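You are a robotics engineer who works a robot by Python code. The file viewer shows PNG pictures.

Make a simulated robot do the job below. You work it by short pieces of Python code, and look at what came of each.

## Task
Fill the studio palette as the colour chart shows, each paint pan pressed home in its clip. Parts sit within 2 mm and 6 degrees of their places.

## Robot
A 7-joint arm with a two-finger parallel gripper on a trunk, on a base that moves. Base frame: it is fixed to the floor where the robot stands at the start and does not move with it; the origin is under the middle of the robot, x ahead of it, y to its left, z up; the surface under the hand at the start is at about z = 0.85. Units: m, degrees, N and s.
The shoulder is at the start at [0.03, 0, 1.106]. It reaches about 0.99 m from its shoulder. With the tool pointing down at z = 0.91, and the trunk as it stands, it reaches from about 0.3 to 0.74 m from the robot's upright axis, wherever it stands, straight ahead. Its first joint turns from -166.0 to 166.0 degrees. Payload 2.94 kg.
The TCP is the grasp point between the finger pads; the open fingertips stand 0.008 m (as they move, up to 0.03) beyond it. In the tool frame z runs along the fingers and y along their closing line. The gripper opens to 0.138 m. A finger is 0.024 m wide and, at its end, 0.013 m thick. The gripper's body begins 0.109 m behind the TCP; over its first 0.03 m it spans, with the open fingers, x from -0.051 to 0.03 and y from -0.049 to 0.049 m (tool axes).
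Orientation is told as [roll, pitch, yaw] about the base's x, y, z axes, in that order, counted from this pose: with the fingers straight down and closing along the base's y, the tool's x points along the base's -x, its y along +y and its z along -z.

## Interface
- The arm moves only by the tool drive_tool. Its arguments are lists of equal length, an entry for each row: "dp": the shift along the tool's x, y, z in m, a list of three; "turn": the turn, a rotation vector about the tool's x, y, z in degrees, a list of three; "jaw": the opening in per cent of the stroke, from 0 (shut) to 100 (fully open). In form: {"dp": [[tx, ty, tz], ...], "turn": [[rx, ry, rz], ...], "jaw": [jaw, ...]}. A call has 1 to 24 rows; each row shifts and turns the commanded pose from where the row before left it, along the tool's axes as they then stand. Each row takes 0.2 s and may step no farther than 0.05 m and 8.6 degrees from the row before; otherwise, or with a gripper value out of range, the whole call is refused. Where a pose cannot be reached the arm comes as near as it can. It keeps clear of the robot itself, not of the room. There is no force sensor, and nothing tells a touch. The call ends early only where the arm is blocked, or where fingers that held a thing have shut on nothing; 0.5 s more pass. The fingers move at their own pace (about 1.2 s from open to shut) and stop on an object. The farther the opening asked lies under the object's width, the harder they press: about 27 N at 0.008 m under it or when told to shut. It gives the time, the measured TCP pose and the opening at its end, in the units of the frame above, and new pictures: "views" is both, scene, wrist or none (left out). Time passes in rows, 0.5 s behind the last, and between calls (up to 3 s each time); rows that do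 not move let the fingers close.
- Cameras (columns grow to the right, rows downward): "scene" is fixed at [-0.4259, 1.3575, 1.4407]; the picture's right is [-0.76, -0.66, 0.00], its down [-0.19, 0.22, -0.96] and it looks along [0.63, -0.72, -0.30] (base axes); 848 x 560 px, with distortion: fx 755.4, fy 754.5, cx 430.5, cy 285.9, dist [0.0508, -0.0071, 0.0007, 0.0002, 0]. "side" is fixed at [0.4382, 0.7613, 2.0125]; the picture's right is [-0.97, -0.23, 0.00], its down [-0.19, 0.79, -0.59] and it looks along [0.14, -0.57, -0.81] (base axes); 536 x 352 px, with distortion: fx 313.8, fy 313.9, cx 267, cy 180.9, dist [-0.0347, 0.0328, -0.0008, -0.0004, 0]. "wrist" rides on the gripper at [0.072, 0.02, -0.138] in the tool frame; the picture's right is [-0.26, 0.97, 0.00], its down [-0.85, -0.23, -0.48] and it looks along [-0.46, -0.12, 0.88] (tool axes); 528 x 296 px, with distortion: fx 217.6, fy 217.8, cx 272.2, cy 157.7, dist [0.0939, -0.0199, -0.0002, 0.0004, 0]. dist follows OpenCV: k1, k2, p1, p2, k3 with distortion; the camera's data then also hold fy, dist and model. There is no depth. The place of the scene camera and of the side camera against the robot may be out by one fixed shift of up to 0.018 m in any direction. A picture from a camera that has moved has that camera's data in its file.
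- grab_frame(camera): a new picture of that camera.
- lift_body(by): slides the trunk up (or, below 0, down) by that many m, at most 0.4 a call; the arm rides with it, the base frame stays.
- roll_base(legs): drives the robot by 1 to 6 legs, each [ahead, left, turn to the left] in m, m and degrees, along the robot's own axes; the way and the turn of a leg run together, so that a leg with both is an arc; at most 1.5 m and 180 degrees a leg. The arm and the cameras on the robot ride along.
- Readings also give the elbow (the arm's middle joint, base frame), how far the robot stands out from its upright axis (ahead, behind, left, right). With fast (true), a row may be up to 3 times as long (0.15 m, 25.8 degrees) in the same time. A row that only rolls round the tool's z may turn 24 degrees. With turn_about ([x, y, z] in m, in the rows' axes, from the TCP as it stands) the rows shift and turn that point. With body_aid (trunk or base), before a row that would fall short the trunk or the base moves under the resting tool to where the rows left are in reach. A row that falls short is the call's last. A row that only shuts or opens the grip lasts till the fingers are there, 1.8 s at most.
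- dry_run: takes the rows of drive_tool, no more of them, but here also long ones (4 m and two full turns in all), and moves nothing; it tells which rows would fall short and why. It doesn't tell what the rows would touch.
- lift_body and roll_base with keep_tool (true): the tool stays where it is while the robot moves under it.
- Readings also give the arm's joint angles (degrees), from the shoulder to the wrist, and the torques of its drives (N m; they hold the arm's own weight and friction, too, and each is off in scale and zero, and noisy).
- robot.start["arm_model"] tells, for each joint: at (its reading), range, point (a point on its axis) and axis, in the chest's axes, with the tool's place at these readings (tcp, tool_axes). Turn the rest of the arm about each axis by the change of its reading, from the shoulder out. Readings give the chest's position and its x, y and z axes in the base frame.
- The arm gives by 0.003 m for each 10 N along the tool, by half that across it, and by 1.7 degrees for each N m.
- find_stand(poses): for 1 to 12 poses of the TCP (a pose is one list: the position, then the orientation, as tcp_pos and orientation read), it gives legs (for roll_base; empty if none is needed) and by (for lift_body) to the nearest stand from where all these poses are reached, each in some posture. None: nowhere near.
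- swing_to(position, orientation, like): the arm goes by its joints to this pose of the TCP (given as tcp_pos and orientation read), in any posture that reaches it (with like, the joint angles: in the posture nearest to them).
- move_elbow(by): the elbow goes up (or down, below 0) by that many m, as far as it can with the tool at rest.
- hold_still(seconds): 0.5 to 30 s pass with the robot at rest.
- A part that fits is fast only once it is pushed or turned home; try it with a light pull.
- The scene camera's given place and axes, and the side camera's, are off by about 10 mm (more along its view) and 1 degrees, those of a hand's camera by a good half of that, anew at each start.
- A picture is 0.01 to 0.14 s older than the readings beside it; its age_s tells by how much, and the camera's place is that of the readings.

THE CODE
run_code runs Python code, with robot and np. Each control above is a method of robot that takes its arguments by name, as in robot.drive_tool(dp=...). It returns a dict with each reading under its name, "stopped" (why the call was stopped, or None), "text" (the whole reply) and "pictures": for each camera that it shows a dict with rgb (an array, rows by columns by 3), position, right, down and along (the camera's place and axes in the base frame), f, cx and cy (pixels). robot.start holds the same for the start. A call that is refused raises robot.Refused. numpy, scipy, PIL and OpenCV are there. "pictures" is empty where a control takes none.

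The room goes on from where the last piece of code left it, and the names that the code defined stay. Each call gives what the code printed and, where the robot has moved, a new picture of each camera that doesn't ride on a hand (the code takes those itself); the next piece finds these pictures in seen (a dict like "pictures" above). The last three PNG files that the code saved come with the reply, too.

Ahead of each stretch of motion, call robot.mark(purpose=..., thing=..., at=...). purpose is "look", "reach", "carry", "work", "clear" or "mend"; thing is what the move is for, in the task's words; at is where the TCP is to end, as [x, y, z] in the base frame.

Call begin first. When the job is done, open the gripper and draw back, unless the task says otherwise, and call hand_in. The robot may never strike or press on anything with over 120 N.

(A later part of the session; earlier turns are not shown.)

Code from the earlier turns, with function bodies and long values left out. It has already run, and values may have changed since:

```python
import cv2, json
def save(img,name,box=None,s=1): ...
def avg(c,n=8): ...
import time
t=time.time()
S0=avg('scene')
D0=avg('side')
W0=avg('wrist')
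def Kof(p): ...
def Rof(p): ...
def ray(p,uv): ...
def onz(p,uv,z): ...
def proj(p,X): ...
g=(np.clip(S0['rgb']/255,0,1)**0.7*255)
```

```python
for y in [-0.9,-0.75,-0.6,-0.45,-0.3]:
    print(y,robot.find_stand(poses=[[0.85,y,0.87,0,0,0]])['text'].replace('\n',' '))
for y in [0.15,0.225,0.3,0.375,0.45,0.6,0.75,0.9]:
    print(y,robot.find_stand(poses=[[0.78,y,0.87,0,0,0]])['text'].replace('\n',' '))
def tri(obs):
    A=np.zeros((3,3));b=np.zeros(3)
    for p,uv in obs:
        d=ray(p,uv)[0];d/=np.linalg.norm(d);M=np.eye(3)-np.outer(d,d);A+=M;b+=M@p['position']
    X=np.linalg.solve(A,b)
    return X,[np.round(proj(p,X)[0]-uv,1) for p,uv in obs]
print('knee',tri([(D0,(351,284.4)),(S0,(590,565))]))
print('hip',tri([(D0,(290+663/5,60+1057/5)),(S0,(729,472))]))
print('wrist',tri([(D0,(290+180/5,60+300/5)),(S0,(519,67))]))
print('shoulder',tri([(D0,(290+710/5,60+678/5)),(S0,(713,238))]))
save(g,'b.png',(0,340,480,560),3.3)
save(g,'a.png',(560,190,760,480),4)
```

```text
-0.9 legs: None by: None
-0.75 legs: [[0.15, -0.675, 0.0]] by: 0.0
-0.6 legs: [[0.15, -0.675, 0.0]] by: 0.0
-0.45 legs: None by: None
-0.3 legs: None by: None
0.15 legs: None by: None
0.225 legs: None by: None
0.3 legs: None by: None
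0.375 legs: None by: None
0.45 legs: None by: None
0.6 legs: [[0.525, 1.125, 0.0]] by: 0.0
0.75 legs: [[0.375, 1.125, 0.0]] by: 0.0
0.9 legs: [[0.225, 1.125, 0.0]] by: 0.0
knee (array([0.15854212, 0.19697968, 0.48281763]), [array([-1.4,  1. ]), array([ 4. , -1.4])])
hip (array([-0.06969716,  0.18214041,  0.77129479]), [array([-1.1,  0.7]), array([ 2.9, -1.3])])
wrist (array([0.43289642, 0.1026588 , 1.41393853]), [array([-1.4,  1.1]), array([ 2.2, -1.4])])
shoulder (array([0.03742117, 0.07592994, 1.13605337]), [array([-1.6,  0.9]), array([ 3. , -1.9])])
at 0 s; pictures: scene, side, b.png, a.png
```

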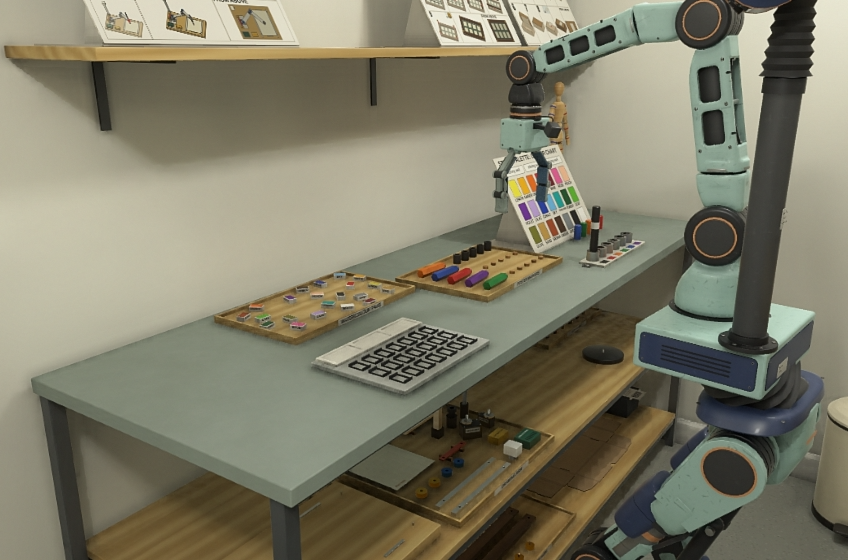

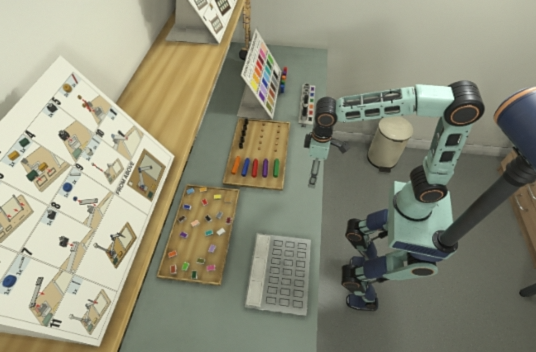

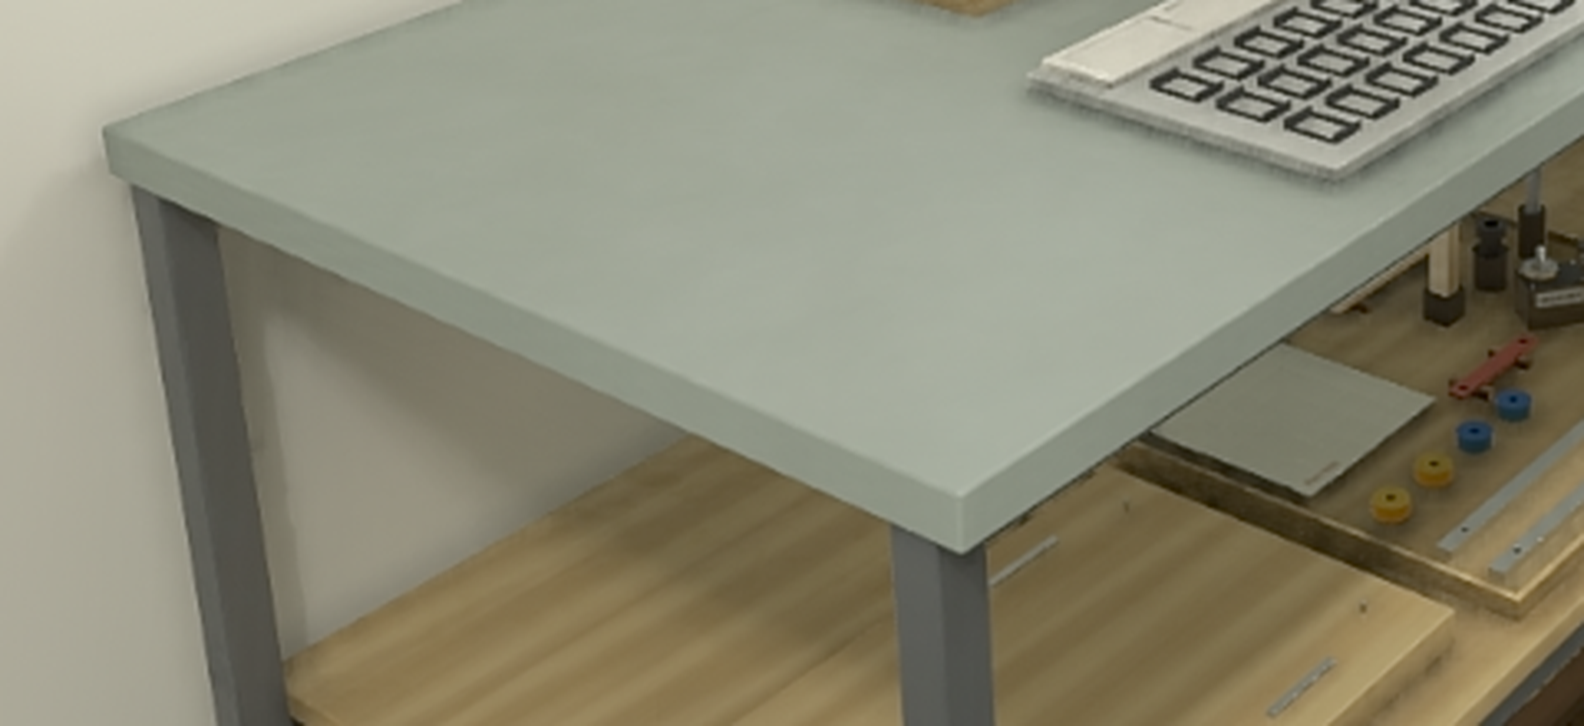

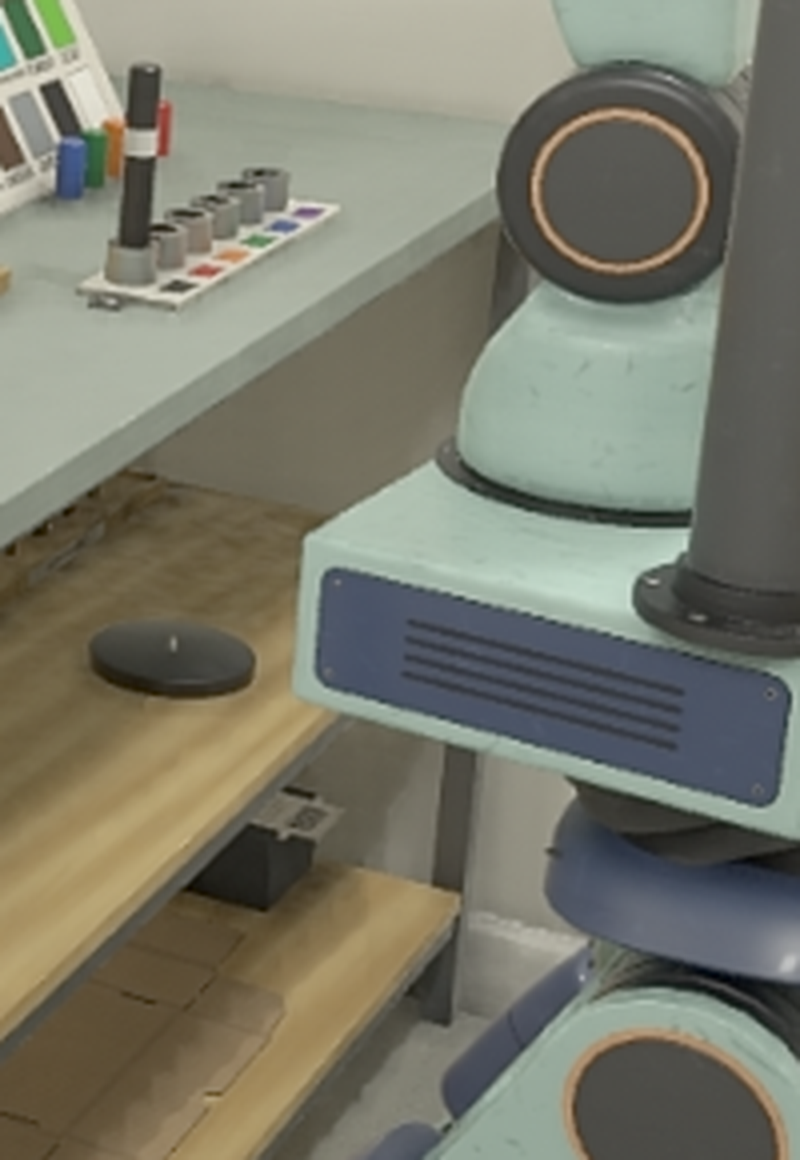

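```python
from scipy.spatial.transform import Rotation as Rot, Slerp
R0=np.diag([-1.,1,-1])
def Rtool(rpy): return Rot.from_euler('xyz',rpy,degrees=True).as_matrix()@R0
def rpy_of(R): return Rot.from_matrix(R@R0.T).as_euler('xyz',degrees=True)
def rows_for(poses,p,R):
    dp=[];tn=[]
    for q,Q in poses:
        dp.append((R.T@(np.array(q)-p)).tolist()); tn.append(Rot.from_matrix(R.T@Q).as_rotvec(degrees=True).tolist())
        p=np.array(q,float);R=Q
    return dp,tn
p0=np.array(robot.start['tcp_pos']);Rs=Rtool(robot.start['orientation'])
for z,pit in ((0.85,80),(0.7,60),(0.55,45),(0.42,30)):
  for y in (0,0.12):
    xs=np.arange(0.34,0.05,-0.02)
    poses=[([0.55,y,0.85],Rtool([0,20,0]))]+[([x,y,z],Rtool([0,pit,0])) for x in xs]
    dp,tn=rows_for(poses,p0,Rs)
    print(z,y,robot.dry_run(dp=dp,turn=tn,jaw=[0]*len(dp))['text'][:420])
print(list(enumerate(np.round(xs,2),2)))
```

```text
0.85 0 would fall short: row 14, 15, 16 (row 14: the arm would meet the robot's body; short by 0.012 m and 0.0 degrees; the last pose is in reach with the trunk moved by -0.15 m; with body_aid the robot looks for a place from which the rows are in reach)
0.85 0.12 would fall short: row 14, 15, 16 (row 14: the arm would meet the robot's body; short by 0.012 m and 0.0 degrees; no clear posture reaches the last pose from here; it does with the base -0.071 m ahead and 0.071 to the left; with body_aid the robot looks for a place from which the rows are in reach)
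0.7 0 would fall short: row 14, 15, 16 (row 14: the arm would meet the robot's body; short by 0.015 m and 0.0 degrees; no clear posture reaches the last pose from here; it does with the base -0.071 m ahead and 0.071 to the left; with body_aid the robot looks for a place from which the rows are in reach)
0.7 0.12 would fall short: row 14, 15, 16 (row 14: the arm would meet the robot's body; short by 0.015 m and 0.0 degrees; no clear posture reaches the last pose from here; it does with the base -0.071 m ahead and 0.071 to the left; with body_aid the robot looks for a place from which the rows are in reach)
0.55 0 would fall short: row 8, 9, 10, 11, 12, 13, 14, 15, 16 (row 8: the arm would meet the robot's body; short by 0.005 m and 0.0 degrees; no clear posture reaches the last pose from here; it does with the base -0.2 m ahead and 0.0 to the left; with body_aid the robot looks for a place from which the rows are in reach)
0.55 0.12 would fall short: row 8, 9, 10, 11, 12, 13, 14, 15, 16 (row 8: the arm would meet the robot's body; short by 0.005 m and 0.0 degrees; no clear posture reaches the last pose from here; it does with the base -0.2 m ahead and 0.0 to the left; with body_aid the robot looks for a place from which the rows are in reach)
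0.42 0 would fall short: row 5, 6, 7, 8, 9, 10, 11, 12, 13, 14, 15, 16 (row 5: the arm would meet the robot's body; short by 0.015 m and 0.0 degrees; no clear posture reaches the last pose from here; it does with the base -0.212 m ahead and 0.212 to the left; with body_aid the robot looks for a place from which the rows are in reach)
0.42 0.12 would fall short: row 5, 6, 7, 8, 9, 10, 11, 12, 13, 14, 15, 16 (row 5: the arm would meet the robot's body; short by 0.019 m and 0.0 degrees; no clear posture reaches the last pose from here; it does with the base -0.3 m ahead and 0.0 to the left; with body_aid the robot looks for a place from which the rows are in reach)
[(2, np.float64(0.34)), (3, np.float64(0.32)), (4, np.float64(0.3)), (5, np.float64(0.28)), (6, np.float64(0.26)), (7, np.float64(0.24)), (8, np.float64(0.22)), (9, np.float64(0.2)), (10, np.float64(0.18)), (11, np.float64(0.16)), (12, np.float64(0.14)), (13, np.float64(0.12)), (14, np.float64(0.1)), (15, np.float64(0.08)), (16, np.float64(0.06))]
at 0 s; pictures: scene, side
```

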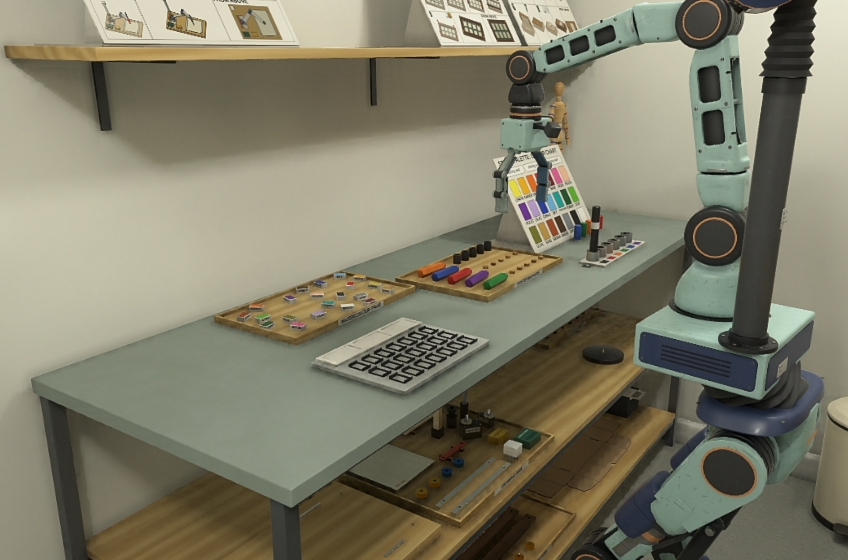

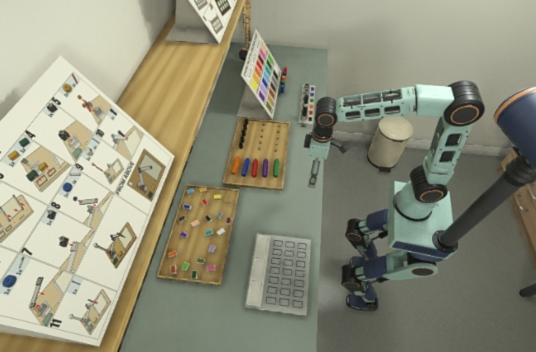

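```python
import re
def probe(az,z,pit,lat=0):
    Rz=Rot.from_euler('z',az,degrees=True).as_matrix()
    xs=np.arange(0.42,0.05,-0.02)
    pre=[(Rot.from_euler('z',az*k,degrees=True).apply([0.5,0,1.0]),Rtool([0,0,az*k])) for k in (1/3,2/3,1)]
    poses=pre+[(Rz@[0.55,lat,0.8],Rtool([0,10,az]))]+[(Rz@[x,lat,z],Rtool([0,pit*min(1,(0.5-x)/0.18),az])) for x in xs]
    dp,tn=rows_for(poses,p0,Rs)
    t=robot.dry_run(dp=dp,turn=tn,jaw=[0]*len(dp))['text']
    m=re.search(r'\(row (\d+): ([^;]*); short by ([\d.]+)',t)
    if not m: return t[:60]
    i=int(m[1])-5
    return (round(xs[i]+float(m[3]),3) if i>=0 else None,m[2][-14:])
for z,pit in ((0.36,15),(0.42,30),(0.46,35),(0.5,40),(0.53,45),(0.56,50),(0.6,55),(0.65,60),(0.7,65),(0.8,75)):
    print(z,[(az,probe(az,z,pit)) for az in (0,-25,-45,-90,-135)])
```

```text
0.36 [(0, (np.float64(0.294), "e robot's body")), (-25, (np.float64(0.294), "e robot's body")), (-45, (np.float64(0.338), "e robot's body")), (-90, (np.float64(0.291), "e robot's body")), (-135, (np.float64(0.291), "e robot's body"))]
0.42 [(0, (np.float64(0.295), "e robot's body")), (-25, (np.float64(0.294), "e robot's body")), (-45, (np.float64(0.294), "e robot's body")), (-90, (np.float64(0.293), "e robot's body")), (-135, (np.float64(0.292), "e robot's body"))]
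0.46 [(0, (np.float64(0.226), "e robot's body")), (-25, (np.float64(0.285), "e robot's body")), (-45, (np.float64(0.244), "e robot's body")), (-90, (np.float64(0.209), "e robot's body")), (-135, (np.float64(0.219), "e robot's body"))]
0.5 [(0, (np.float64(0.226), "e robot's body")), (-25, (np.float64(0.285), "e robot's body")), (-45, (np.float64(0.244), "e robot's body")), (-90, (np.float64(0.209), "e robot's body")), (-135, (np.float64(0.218), "e robot's body"))]
0.53 [(0, (np.float64(0.225), "e robot's body")), (-25, (np.float64(0.284), "e robot's body")), (-45, (np.float64(0.244), "e robot's body")), (-90, (np.float64(0.208), "e robot's body")), (-135, (np.float64(0.217), "e robot's body"))]
0.56 [(0, (np.float64(0.218), "e robot's body")), (-25, (np.float64(0.275), "e robot's body")), (-45, (np.float64(0.235), "e robot's body")), (-90, (np.float64(0.204), "e robot's body")), (-135, (np.float64(0.212), "e robot's body"))]
0.6 [(0, (np.float64(0.171), "e robot's body")), (-25, (np.float64(0.224), "e robot's body")), (-45, (np.float64(0.211), "e robot's body")), (-90, (np.float64(0.204), "e robot's body")), (-135, (np.float64(0.211), "e robot's body"))]
0.65 [(0, (np.float64(0.17), "e robot's body")), (-25, (np.float64(0.222), "e robot's body")), (-45, (np.float64(0.211), "e robot's body")), (-90, (np.float64(0.203), "e robot's body")), (-135, (np.float64(0.211), "e robot's body"))]
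0.7 [(0, (np.float64(0.115), "e robot's body")), (-25, (np.float64(0.162), "e robot's body")), (-45, (np.float64(0.165), "e robot's body")), (-90, (np.float64(0.17), "e robot's body")), (-135, (np.float64(0.165), "e robot's body"))]
0.8 [(0, (np.float64(0.114), "e robot's body")), (-25, (np.float64(0.16), "e robot's body")), (-45, (np.float64(0.164), "e robot's body")), (-90, (np.float64(0.169), "e robot's body")), (-135, (np.float64(0.164), "e robot's body"))]
at 0 s; pictures: scene, side
```

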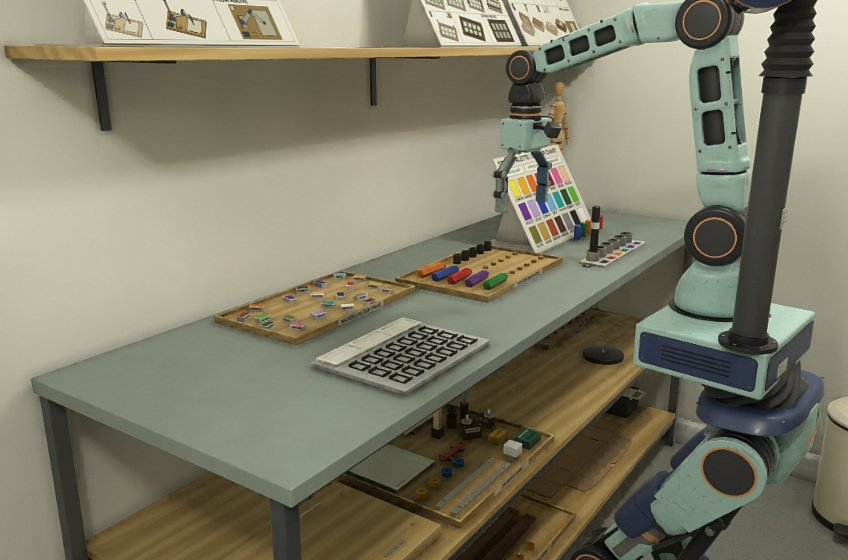

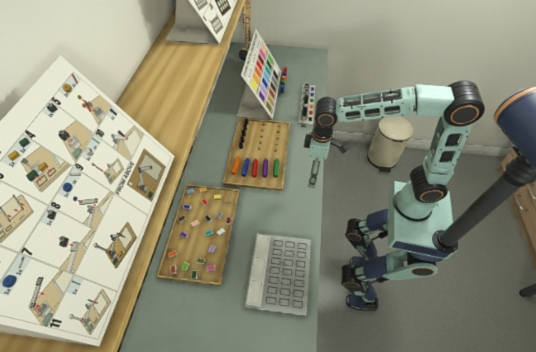

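```python
def ortho(p,z,x0,x1,y0,y1,res=0.0005):
    xs=np.arange(x1,x0,-res); ys=np.arange(y1,y0,-res)
    X,Y=np.meshgrid(xs,ys,indexing='ij')
    uv=proj(p,np.c_[X.ravel(),Y.ravel(),np.full(X.size,z)]).astype(np.float32)
    return np.clip(cv2.remap(p['rgb'].astype(np.float32),uv[:,0].reshape(X.shape),uv[:,1].reshape(X.shape),cv2.INTER_CUBIC),0,255).astype(np.uint8)
px=dict(sky=(352,148),amber=(441,135),lemon=(543,186),sand=(615,210),red=(451,222),cobalt=(328,257),grey=(557,313),wine=(619,352),black=(475,337),umber=(293,340),peach=(385,372),white=(566,431),turquoise=(482,439),violet=(305,453),lilac=(505,548),orange=(227,586),olive=(426,635),leaf=(318,672),rose=(497,684),sienna=(231,693),forest=(379,731))
pos0={k:onz(D0,[(140+(u+.5)/7-.5,170+(v+.5)/7-.5)],0.866)[0] for k,(u,v) in px.items()}
nrm=np.array([np.cos(np.radians(5)),np.sin(np.radians(5))])
for k,v in pos0.items(): print(k,v[:2].round(3),round(v[:2]@nrm,3))
save(np.hstack([ortho(p,0.866,0.33,1.03,0.0,0.52,0.0007) for p in (D0,W0)]),'a.png')
save(ortho(S0,0.866,0.74,1.09,-0.03,0.47,0.0004),'b.png')
```

```text
sky [0.952 0.08 ] 0.955
amber [0.901 0.058] 0.902
lemon [0.825 0.08 ] 0.829
sand [0.776 0.086] 0.78
red [0.872 0.118] 0.879
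cobalt [0.936 0.16 ] 0.947
grey [0.787 0.164] 0.799
wine [0.743 0.181] 0.756
black [0.83  0.191] 0.843
umber [0.935 0.219] 0.95
peach [0.874 0.226] 0.89
white [0.757 0.238] 0.775
turquoise [0.803 0.254] 0.822
violet [0.899 0.287] 0.921
lilac [0.768 0.315] 0.792
orange [0.91  0.373] 0.939
olive [0.793 0.374] 0.822
leaf [0.842 0.407] 0.875
rose [0.746 0.391] 0.777
sienna [0.884 0.43 ] 0.918
forest [0.798 0.43 ] 0.833
at 0 s; pictures: a.png, b.png
```

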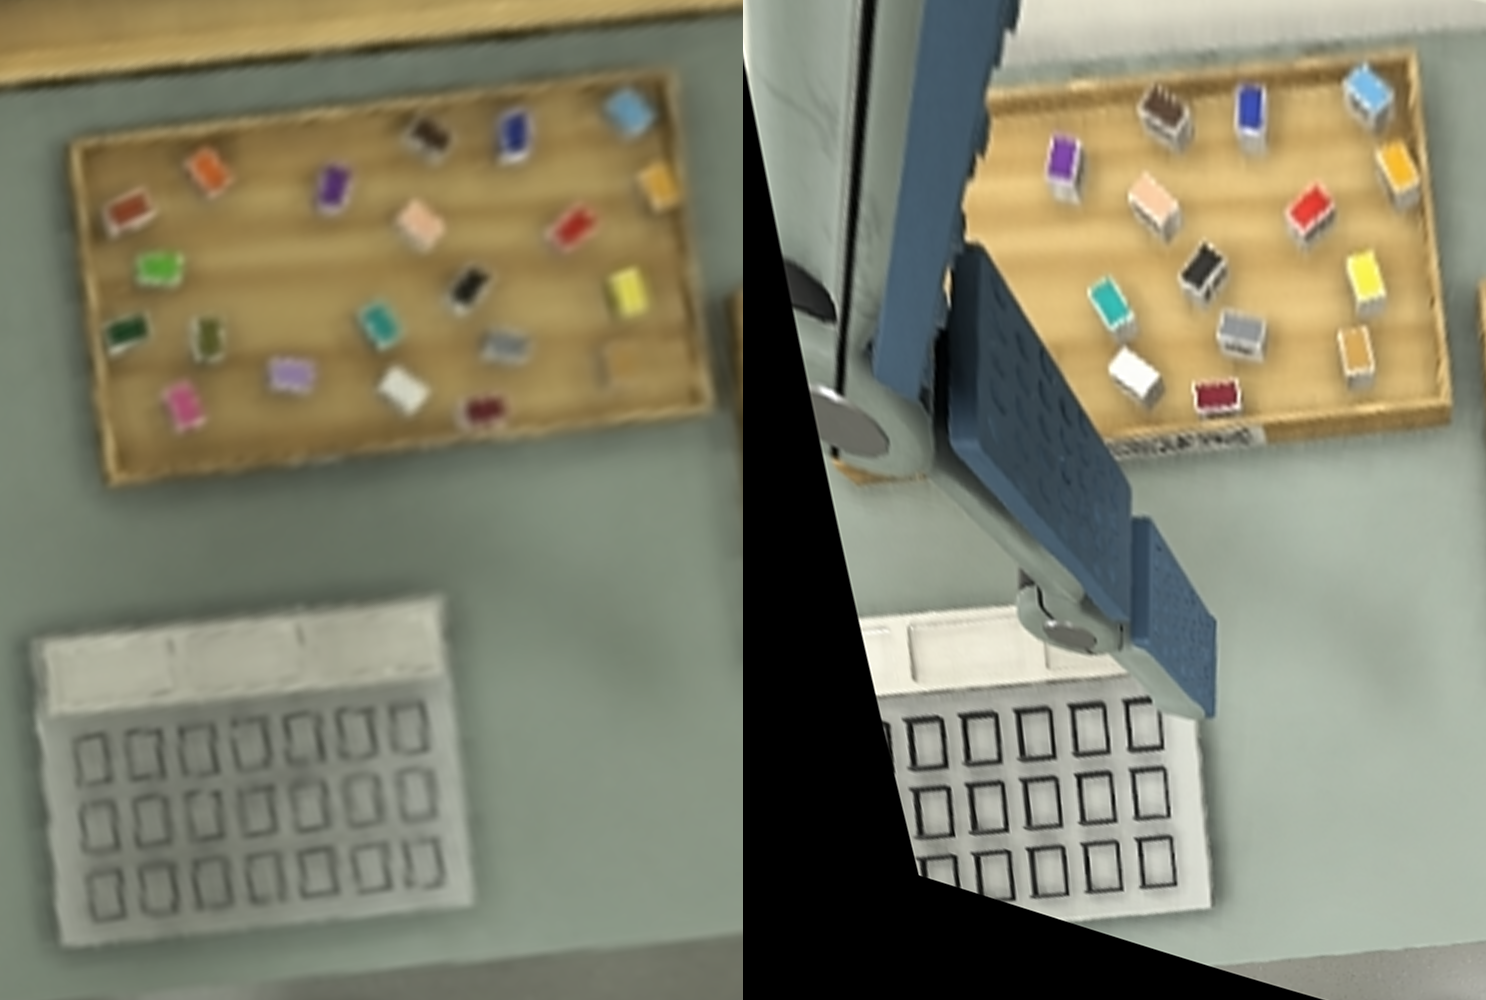

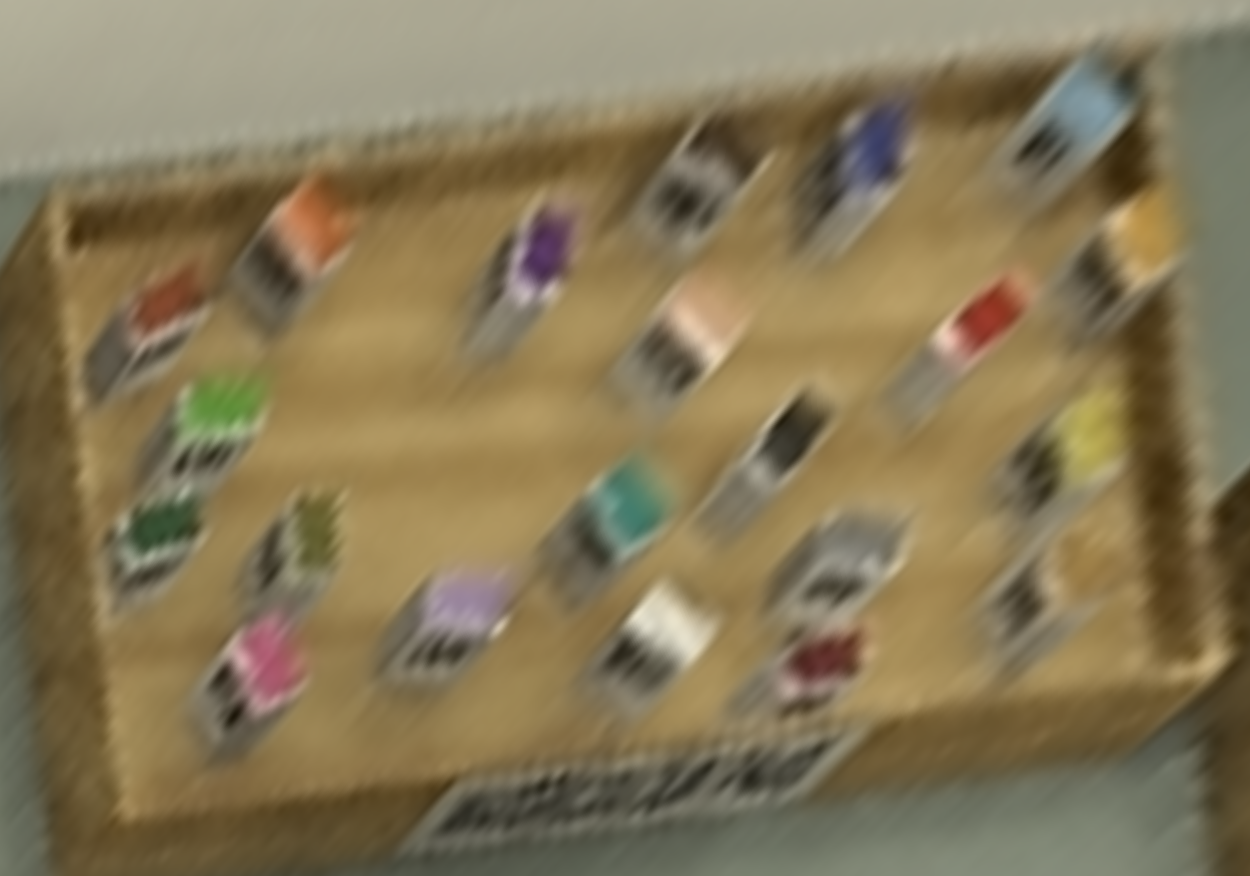

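```python
hd0=dict(sky=35,amber=22,lemon=12,sand=10,red=-48,cobalt=-3,grey=82,wine=95,black=-38,umber=45,peach=38,white=48,turquoise=28,violet=-12,lilac=85,orange=35,olive=3,leaf=88,rose=18,sienna=-65,forest=-68)
chart=[['lemon','amber','orange','red','wine','rose','peach'],['violet','lilac','cobalt','sky','turquoise','forest','leaf'],['olive','sand','sienna','umber','grey','black','white']]
slot={k:(i,j) for i,r in enumerate(chart) for j,k in enumerate(r)}
def u2(a): return np.array([np.cos(np.radians(a)),np.sin(np.radians(a)),0])
def clip0(k):
    i,j=slot[k]; return np.array([0.463,0.348,0.863])+u2(6)*0.048*(1-i)+u2(96)*0.038*(3-j)
def wristc(c,yaw,lean):
    R=Rtool([0,-lean,yaw]); cx=0.012*min(1,lean/30)
    return c-R@np.array([cx,0,0.302])
def wrap(a,m=360): return (a+m/2)%m-m/2
ss=[-0.05,0,0.05,0.1,0.15,0.2,0.25,0.3]
print('s',ss)
for k in pos0:
    out=[]
    for s in ss:
        sh=u2(5.9)*0.085+u2(95.9)*s+[0.03,0,1.106]; o=[]
        for g_ in (0,90):
            yaw=wrap(hd0[k]+g_-5,180)+5
            L=[l for l in range(0,70) if np.linalg.norm(wristc(pos0[k]-[0,0,0.004],yaw,l)-sh)<0.702]
            if L:
                d=np.linalg.norm(wristc(clip0(k),6+g_,L[0])-sh)
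                if g_: d=max(d,np.linalg.norm(wristc(clip0(k),6-g_,L[0])-sh))
                o.append('%2d%s'%(L[0],'!' if d<0.28 else ' '))
            else:o.append('-- ')
        out.append('/'.join(o))
    print('%-10s'%k,' | '.join(out))
```

```text
s [-0.05, 0, 0.05, 0.1, 0.15, 0.2, 0.25, 0.3]
sky        35 /--  | 36 /--  | 39 /--  | 43!/--  | 50!/--  | -- /--  | -- /--  | -- /-- 
amber      19 /--  | 20 /--  | 21 /--  | 23 /--  | 27 /--  | 32 /--  | 38 /--  | 48!/-- 
lemon       4 /--  |  3 /--  |  4 /--  |  5 /26  |  7 /27  | 10 /31  | 14 /36  | 19 /43 
sand        0 / 0  |  0 / 0  |  0 / 0  |  0 / 0  |  0 / 0  |  0 / 0  |  2 / 5  |  7 /13 
red        35 /17  | 28 /17  | 24 /18  | 23 /20  | 23 /23  | 25 /29  | 27 /38  | 30 /-- 
cobalt     32 /--  | 30 /--  | 29 /--  | 29 /--  | 29 /--  | 31!/--  | 33!/--  | 36!/-- 
grey        0 / 0  |  0 / 0  |  0 / 0  |  0 / 0  |  0 / 0  |  0 / 0  | -- / 2  | -- / 4 
wine        0 / 0  |  0 / 0  |  0 / 0  |  0 / 0  |  0 / 0  |  0 / 0  |  0 / 0  |  0 / 0 
black      19 /12  | 14 /11  | 11 /10  |  9 /10  |  9 /11  | 10 /14  | 11 /19  | 14 /28 
umber      39 /--  | 38 /--  | 38 /--  | 40!/--  | 43!/62  | 49!/52  | 68!/49  | -- /48 
peach      23 /--  | 21 /--  | 20 /--  | 19 /45  | 20 /36  | 22 /32  | 25 /31  | 30 /31 
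white       0 / 0  |  0 / 0  |  0 / 0  |  0 / 0  |  0 / 0  |  0 / 0  |  0 / 0  |  0 / 0 
turquoise  10 /--  |  7 /--  |  5 /--  |  4 /12  |  3 / 7  |  3 / 6  |  4 / 7  |  6 / 9 
violet     40 /--  | 35 /--  | 30 /--  | 27 /--  | 25 /--  | 25 /--  | 24 /--  | 25 /-- 
lilac      16 /10  | 10 / 6  |  4 / 2  |  0 / 0  |  0 / 0  |  0 / 0  |  0 / 0  |  0 / 0 
orange     42 /--  | 39 /--  | 36 /--  | 34 /--  | 32 /--  | 32 /--  | 32 /--  | 33!/-- 
olive      22 /--  | 17 /--  | 12 /--  |  9 /--  |  6 /--  |  4 /--  |  3 /--  |  3 /-- 
leaf       -- /41  | -- /33  | -- /27  | -- /23  | -- /19  | -- /17  | -- /15  | -- /14 
rose       14 /--  |  9 /--  |  4 /--  |  1 /--  |  0 / 0  |  0 / 0  |  0 / 0  |  0 / 0 
sienna     -- /43  | -- /38  | -- /34  | -- /31  | -- /28  | -- /26  | -- /25  | -- /24 
forest     -- /28  | -- /22  | -- /18  | -- /14  | -- /11  | -- / 9  | -- / 7  | -- / 6
at 0 s; pictures: none, as the robot has not moved
```

```python
VIEWS=[]
W0['tcp']=np.array(robot.start['tcp_pos']);W0['rpy']=np.array(robot.start['orientation']);W0['width']=0.138;W0['tag']='start'
VIEWS.append(W0)
robot.mark(purpose='reach',thing='paint pans',at=[0.512,0.082,1.113])
r=robot.roll_base(legs=[[0.080,0.048,0]])
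print(r['text'])
r2=robot.grab_frame(camera='wrist'); print(r2['text']); print(r2.keys())
save(r2['pictures']['wrist']['rgb'],'w.png',s=3)
```

```text
time_s: 1.3
tcp_pos: [0.5111, 0.0808, 1.1121]
orientation: [0.1, 0.0, 0.0]
width: 0.138
joint angles: [-10.0, 4.1, -5.5, 104.4, 0.4, 71.5, 4.3]
joint torques: [-0.45, -8.12, -0.12, -8.7, 0.07, 0.02, -0.04]
elbow: [0.1692, 0.0577, 1.462]
trunk travel left (down, up): [-0.327, 0.127]
robot x, y, heading: [0.0764, 0.0477, -0.0]
stands out: [0.482, 0.283, 0.283, 0.283]
chest position: [0.0788, 0.0476, 1.1066]
chest axes: [[1.0, 0.0, -0.0002], [0.0, 1.0, -0.0001], [0.0002, 0.0001, 1.0]]
taken
dict_keys(['stopped', 'text', 'taken', 'pictures'])
at 1 s; pictures: scene, side, w.png
```

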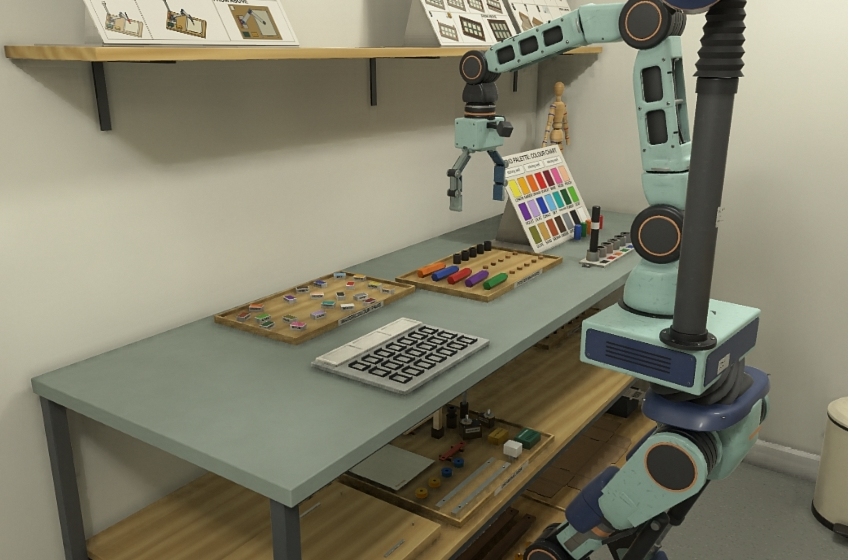

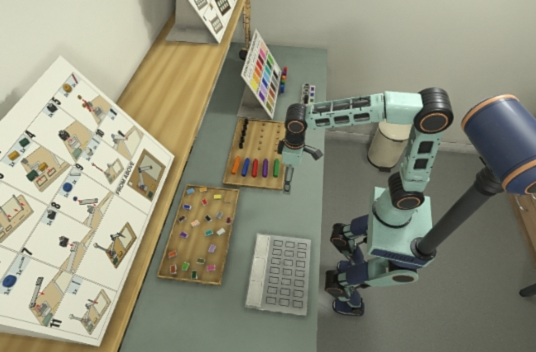

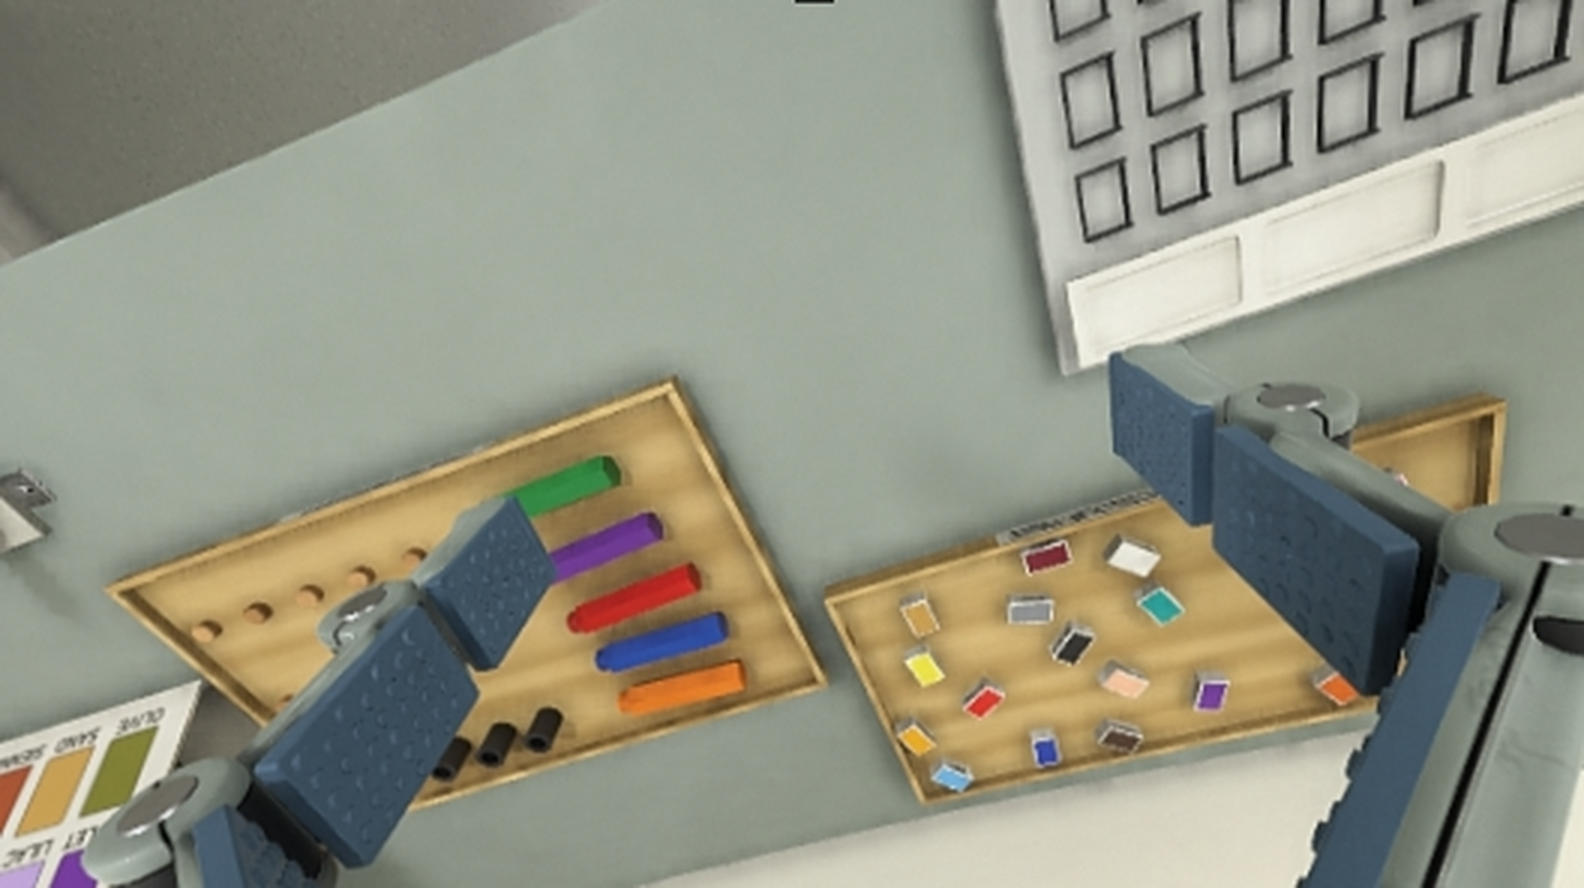

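```python
LAST=r
S1=avg('scene',6); W1=avg('wrist',4)
W1.update(tcp=np.array(r['tcp_pos']),rpy=np.array(r['orientation']),width=0.138,tag='base'); VIEWS.append(W1)
src=np.float32([[492.5,158.5],[557.5,144.5],[594,226],[535,252.5]]);dst=np.float32([[20,20],[1180,20],[1180,880],[20,880]])
save(np.clip(cv2.warpPerspective(S1['rgb'].astype(np.float32),cv2.getPerspectiveTransform(src,dst),(1200,900),flags=cv2.INTER_LANCZOS4),0,255),'a.png')
for W in VIEWS:
    R=Rtool(W['rpy']); print(W['position'],R.T@(W['position']-W['tcp']),(Rof(W)@R).round(4))
save(S1['rgb'],'b.png',(430,40,540,220),6)
print('shelf',tri([(S1,(5,47)),(D0,(100,352))]))
print(onz(D0,[(100,352),(243,0)],1.40),onz(S1,[(30,50),(600,47)],1.42))
```

```text
scene noise 1.0828249834008756
wrist noise 1.0835132817756636
[0.3595 0.0538 1.2525] [ 0.0723      0.02044362 -0.13956453] [[-2.629e-01  9.648e-01 -3.000e-04]
 [-8.487e-01 -2.314e-01 -4.756e-01]
 [-4.590e-01 -1.248e-01  8.796e-01]]
[0.4383 0.1016 1.2523] [ 0.0728      0.02104466 -0.14016348] [[-0.2627  0.9649  0.0016]
 [-0.8485 -0.2302 -0.4764]
 [-0.4593 -0.1266  0.8792]]
shelf (array([0.75611108, 0.82076504, 1.42985637]), [array([58.3,  9.3]), array([-43.2,  43.4])])
[[ 0.73874502  0.7531726   1.4       ]
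 [ 0.85902197 -0.56580006  1.4       ]] [[ 9.36736336 -2.71517768  1.42      ]
 [-2.94586687  5.91625525  1.42      ]]
at 1 s; pictures: a.png, b.png
```

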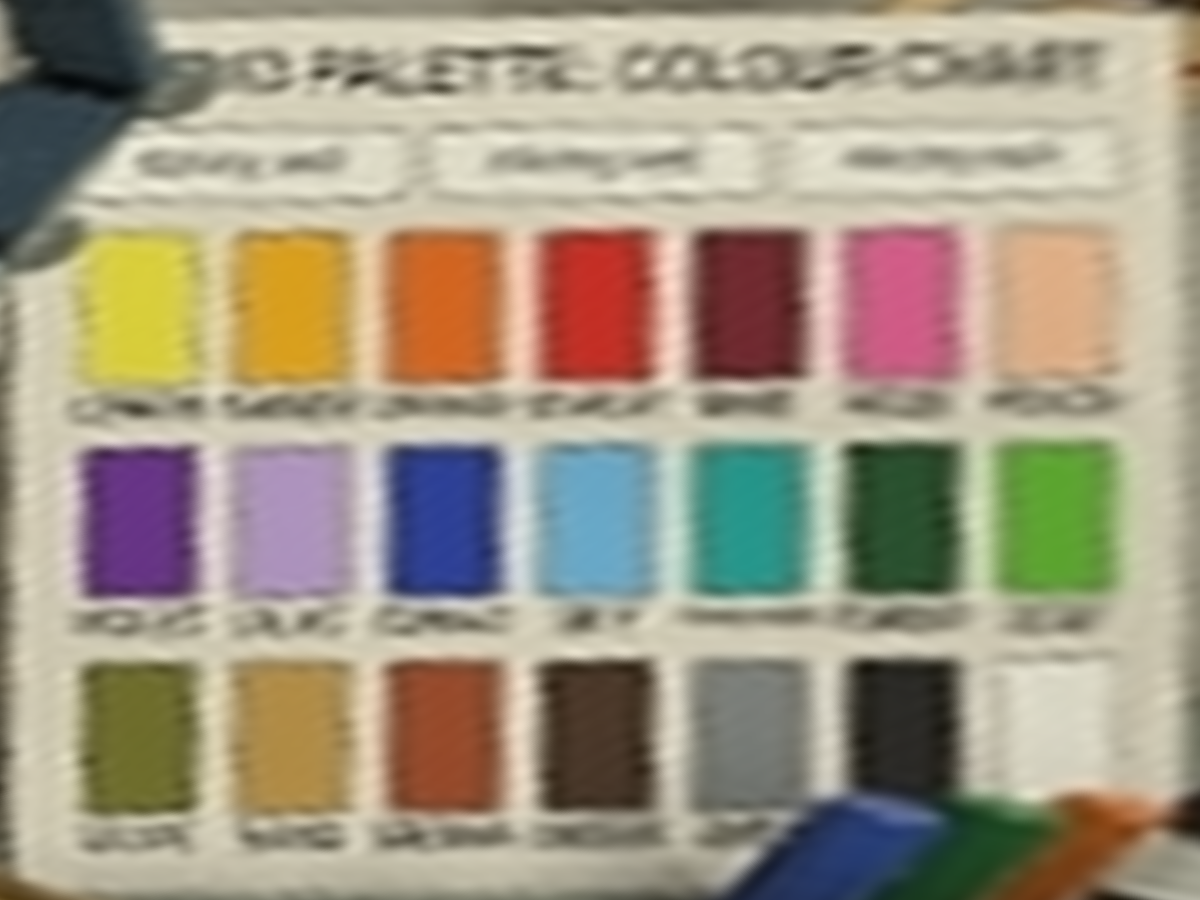

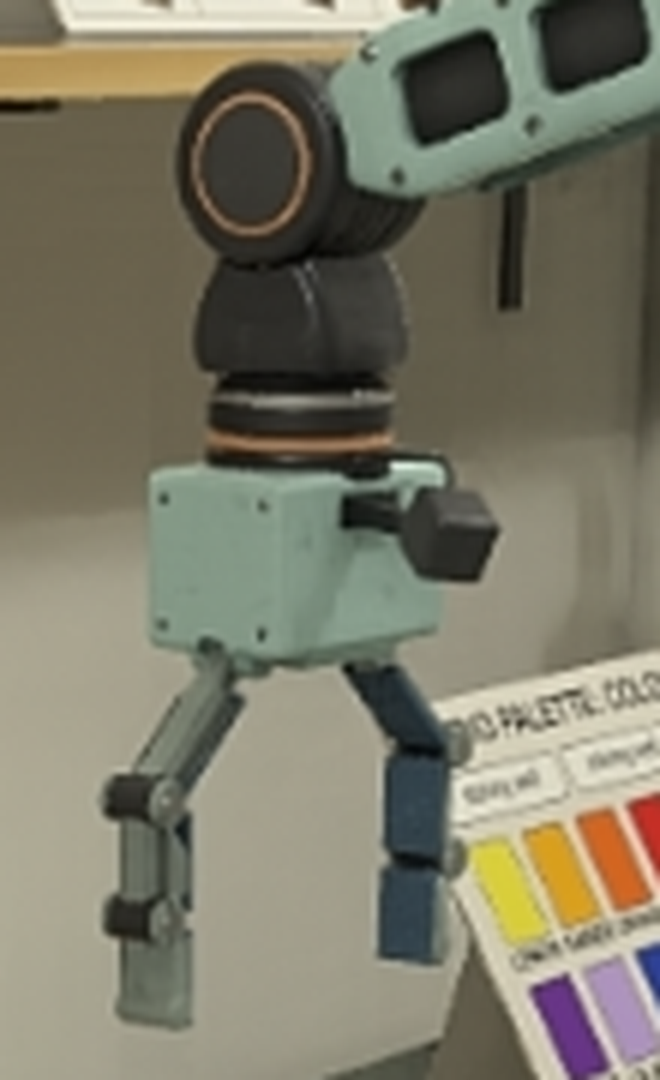

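```python
CMD=dict(p=np.array([0.5105,0.0810,1.1125]),R=Rtool([0,0,0]),w=0.138)
LOG=[]
def drive(poses,ws,check=True):
    """poses: list of (p,R) rows; ws: openings in m"""
    global LAST
    dp,tn=rows_for(poses,CMD['p'],CMD['R'])
    jaw=[float(np.clip(w/0.138*100,0,100)) for w in ws]
    if check:
        t=robot.dry_run(dp=dp,turn=tn,jaw=jaw)['text']
        if 'would fall short' in t and 'none' not in t[:30].lower() and 'no row' not in t[:30].lower(): raise RuntimeError(t)
    r=robot.drive_tool(dp=dp,turn=tn,jaw=jaw); LAST=r
    CMD.update(p=np.array(poses[-1][0],float),R=poses[-1][1],w=ws[-1])
    e=(np.array(r['tcp_pos'])-CMD['p'])*1000; er=Rot.from_matrix(Rtool(r['orientation'])@CMD['R'].T).as_rotvec(degrees=True)
    LOG.append(dict(cmd=dict(CMD),r={k:v for k,v in r.items() if k!='pictures'},e=e,er=er))
    print('t=%.1f'%r['time_s'],'rows',len(dp),'tcp',r['tcp_pos'],'err mm',e.round(1),'deg',er.round(2),'w',r['width'],'STOP '+str(r['stopped']) if r['stopped'] else '')
    if r['stopped']: raise RuntimeError(r['text'])
    return r
def line(p1,R1,step=0.04,astep=7.5,nmin=1):
    p0,Ra=CMD['p'],CMD['R']; p1=np.array(p1,float)
    rv=Rot.from_matrix(R1@Ra.T).as_rotvec()
    n=max(nmin,int(np.ceil(max(np.linalg.norm(p1-p0)/step,np.degrees(np.linalg.norm(rv))/astep))))
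    if n>=3:
        w=np.r_[0.5,np.ones(n-1),0.5]
    else: w=np.ones(n)
    s=np.cumsum(w)/w.sum()
    return [(p0+(p1-p0)*t,Rot.from_rotvec(rv*t).as_matrix()@Ra) for t in s]
def look(tag,n=3):
    fr=[robot.grab_frame(camera='wrist')['pictures']['wrist'] for i in range(n)]
    p=dict(fr[-1]); p['rgb']=np.mean([f['rgb'].astype(np.float32) for f in fr],0)
    p.update(tcp=np.array(LAST['tcp_pos']),rpy=np.array(LAST['orientation']),width=LAST['width'],tag=tag,cmd=dict(CMD),q=np.array(LAST['joint angles']),chest=np.array(LAST['chest position']),chax=np.array(LAST['chest axes']),allpos=[f['position'] for f in fr])
    VIEWS.append(p); return p
robot.mark(purpose='reach',thing='white paint pan',at=[0.757,0.238,0.892])
ps=line([0.68,0.195,1.01],Rtool([0,0,28]))
dp,tn=rows_for(ps,CMD['p'],CMD['R']);print(robot.dry_run(dp=dp,turn=tn,jaw=[25]*len(dp)))
r=drive(ps,[0.032]*len(ps)); print(r['text'])
W=look('in1'); print(W['allpos'])
save(W['rgb'],'w.png',s=3)
```

```text
{'stopped': None, 'text': 'every row is in reach', 'every row is in reach': '', 'pictures': {}}
t=3.3 rows 7 tcp [0.68, 0.1967, 1.009] err mm [ 0.   1.7 -1. ] deg [ 0.18 -0.13 -0.1 ] w 0.0316 
time_s: 3.3
tcp_pos: [0.68, 0.1967, 1.009]
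orientation: [0.1, -0.2, 27.9]
width: 0.0316
joint angles: [-13.4, 38.0, 1.8, 72.2, -1.1, 69.8, -12.7]
joint torques: [0.06, -13.72, 0.46, -8.7, -0.04, 0.25, -0.07]
elbow: [0.3529, 0.1085, 1.3662]
joints allow a turn about the tool's z of: [210.0, -180.0]
trunk travel left (down, up): [-0.327, 0.127]
robot x, y, heading: [0.0768, 0.048, -0.0]
stands out: [0.653, 0.283, 0.283, 0.283]
chest position: [0.079, 0.0477, 1.1066]
chest axes: [[1.0, 0.0, 0.0001], [0.0, 1.0, 0.0], [-0.0001, 0.0, 1.0]]
[array([0.6077, 0.1792, 1.1475]), array([0.6077, 0.1792, 1.1475]), array([0.6077, 0.1792, 1.1475])]
at 3 s; pictures: scene, side, w.png
```

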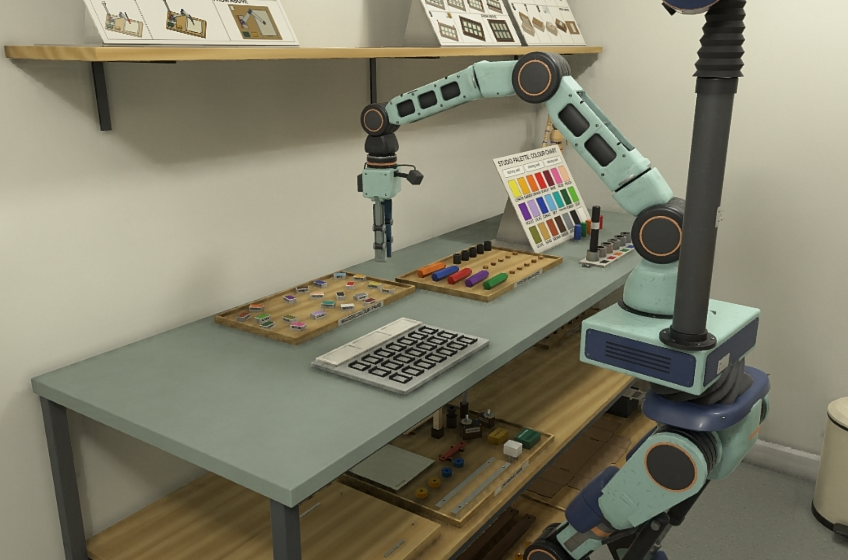

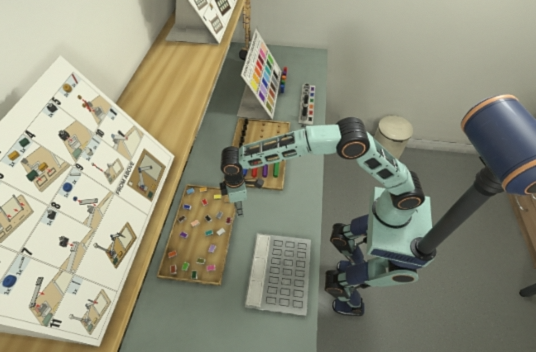

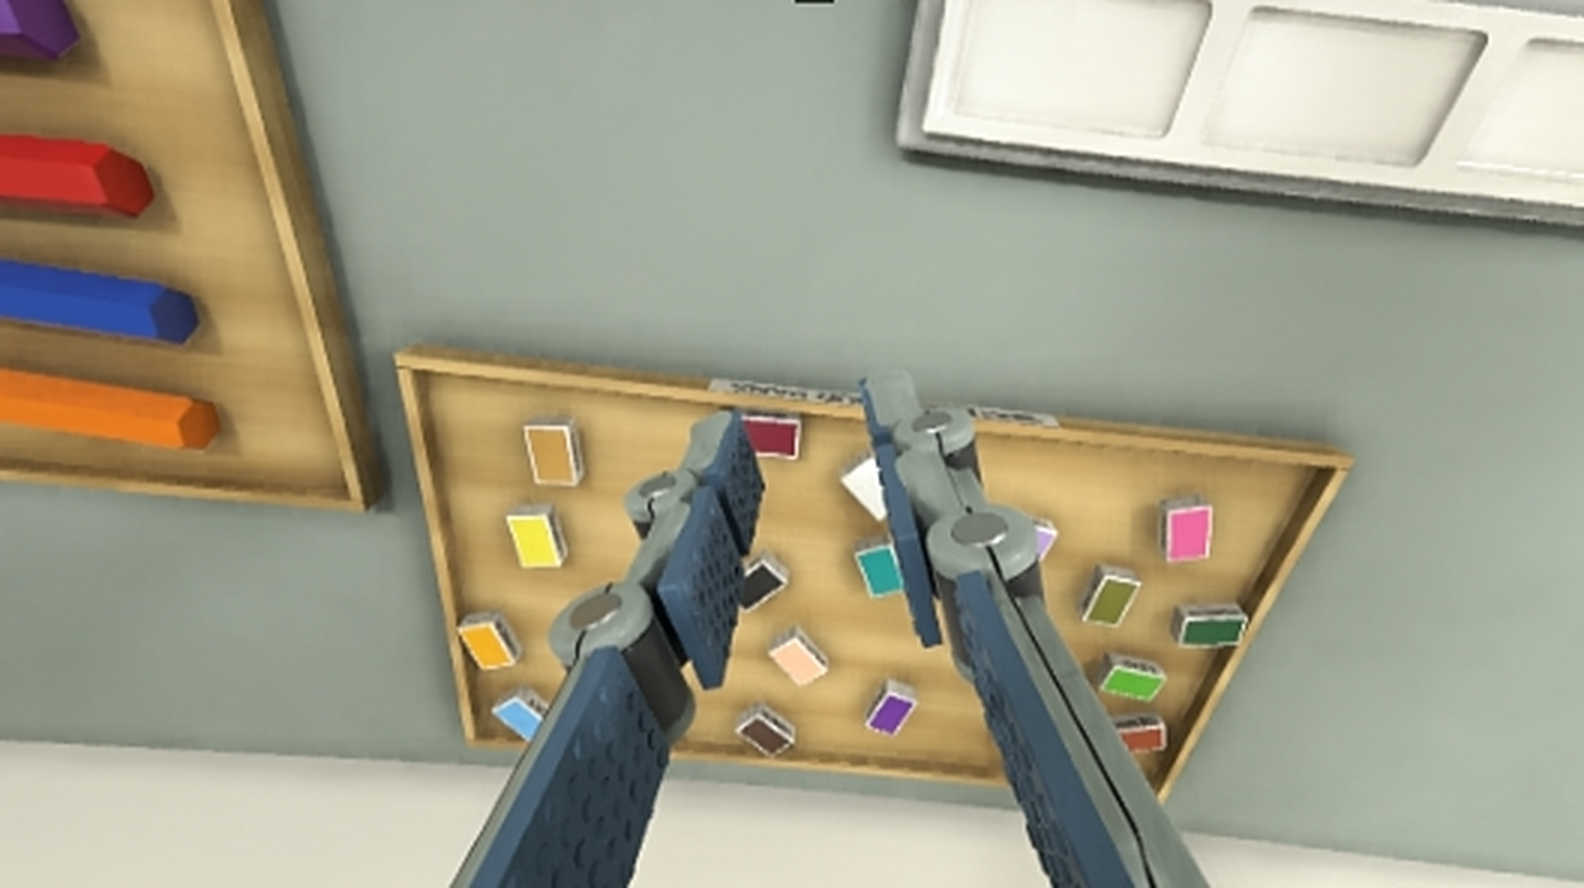

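```python
def z3(u,v): return ((u+.5)/3-.5,(v+.5)/3-.5)
ob=dict(sand=[(1001,685),(919,618),(551,455)],lemon=[(1002,731),(924,668),(534,540)],peach=[(1194,745),(1124,683),(797,662)],violet=[(1277,758),(1211,695),(890,715)],amber=[(989,795),(916,740),(488,648)],umber=[(1186,799),(1119,741),(765,736)])
for k,o in ob.items(): print(k,tri([(VIEWS[i],z3(*o[i])) for i in range(3)]))
print('white',onz(VIEWS[0],[z3(1210,634)],0.868),onz(VIEWS[1],[z3(1133,558)],0.868))
print('rim',tri([(VIEWS[0],z3(908,665)),(VIEWS[1],z3(824,599)),(VIEWS[2],z3(395,355))]))
save(ortho(W,0.868,0.66,1.02,0.0,0.5,0.0004),'a.png')
save(W['rgb'],'b.png',(200,110,350,240),8)
save(seen['scene']['rgb'],'w.png',(340,160,440,270),8)
```

```text
sand (array([0.76864301, 0.08966821, 0.8789592 ]), [array([-0.1, -0.6]), array([ 0.4, -0. ]), array([-1.1,  0.5])])
lemon (array([0.81807619, 0.08335002, 0.87878754]), [array([ 0. , -0.7]), array([0.3, 0.1]), array([-1. ,  0.6])])
peach (array([0.86469993, 0.22513695, 0.88275038]), [array([ 0.1, -0.2]), array([0.1, 0. ]), array([-0.4,  0.2])])
violet (array([0.88793033, 0.28346332, 0.88623899]), [array([ 0.3, -0.3]), array([0. , 0.2]), array([-0.4,  0. ])])
amber (array([0.8970271 , 0.06120265, 0.87532899]), [array([-0. , -0.5]), array([0.2, 0. ]), array([-0.7,  0.6])])
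umber (array([0.92854896, 0.21798083, 0.88124164]), [array([ 0.2, -0.9]), array([ 0.3, -0.1]), array([-1.2,  1. ])])
white [[0.76727498 0.24568252 0.868     ]] [[0.76194441 0.24326838 0.868     ]]
rim (array([0.73818251, 0.02463528, 0.87248054]), [array([ 0.2, -0.3]), array([-0.1, -0.1]), array([-0.6,  0.5])])
at 3 s; pictures: a.png, b.png, w.png
```

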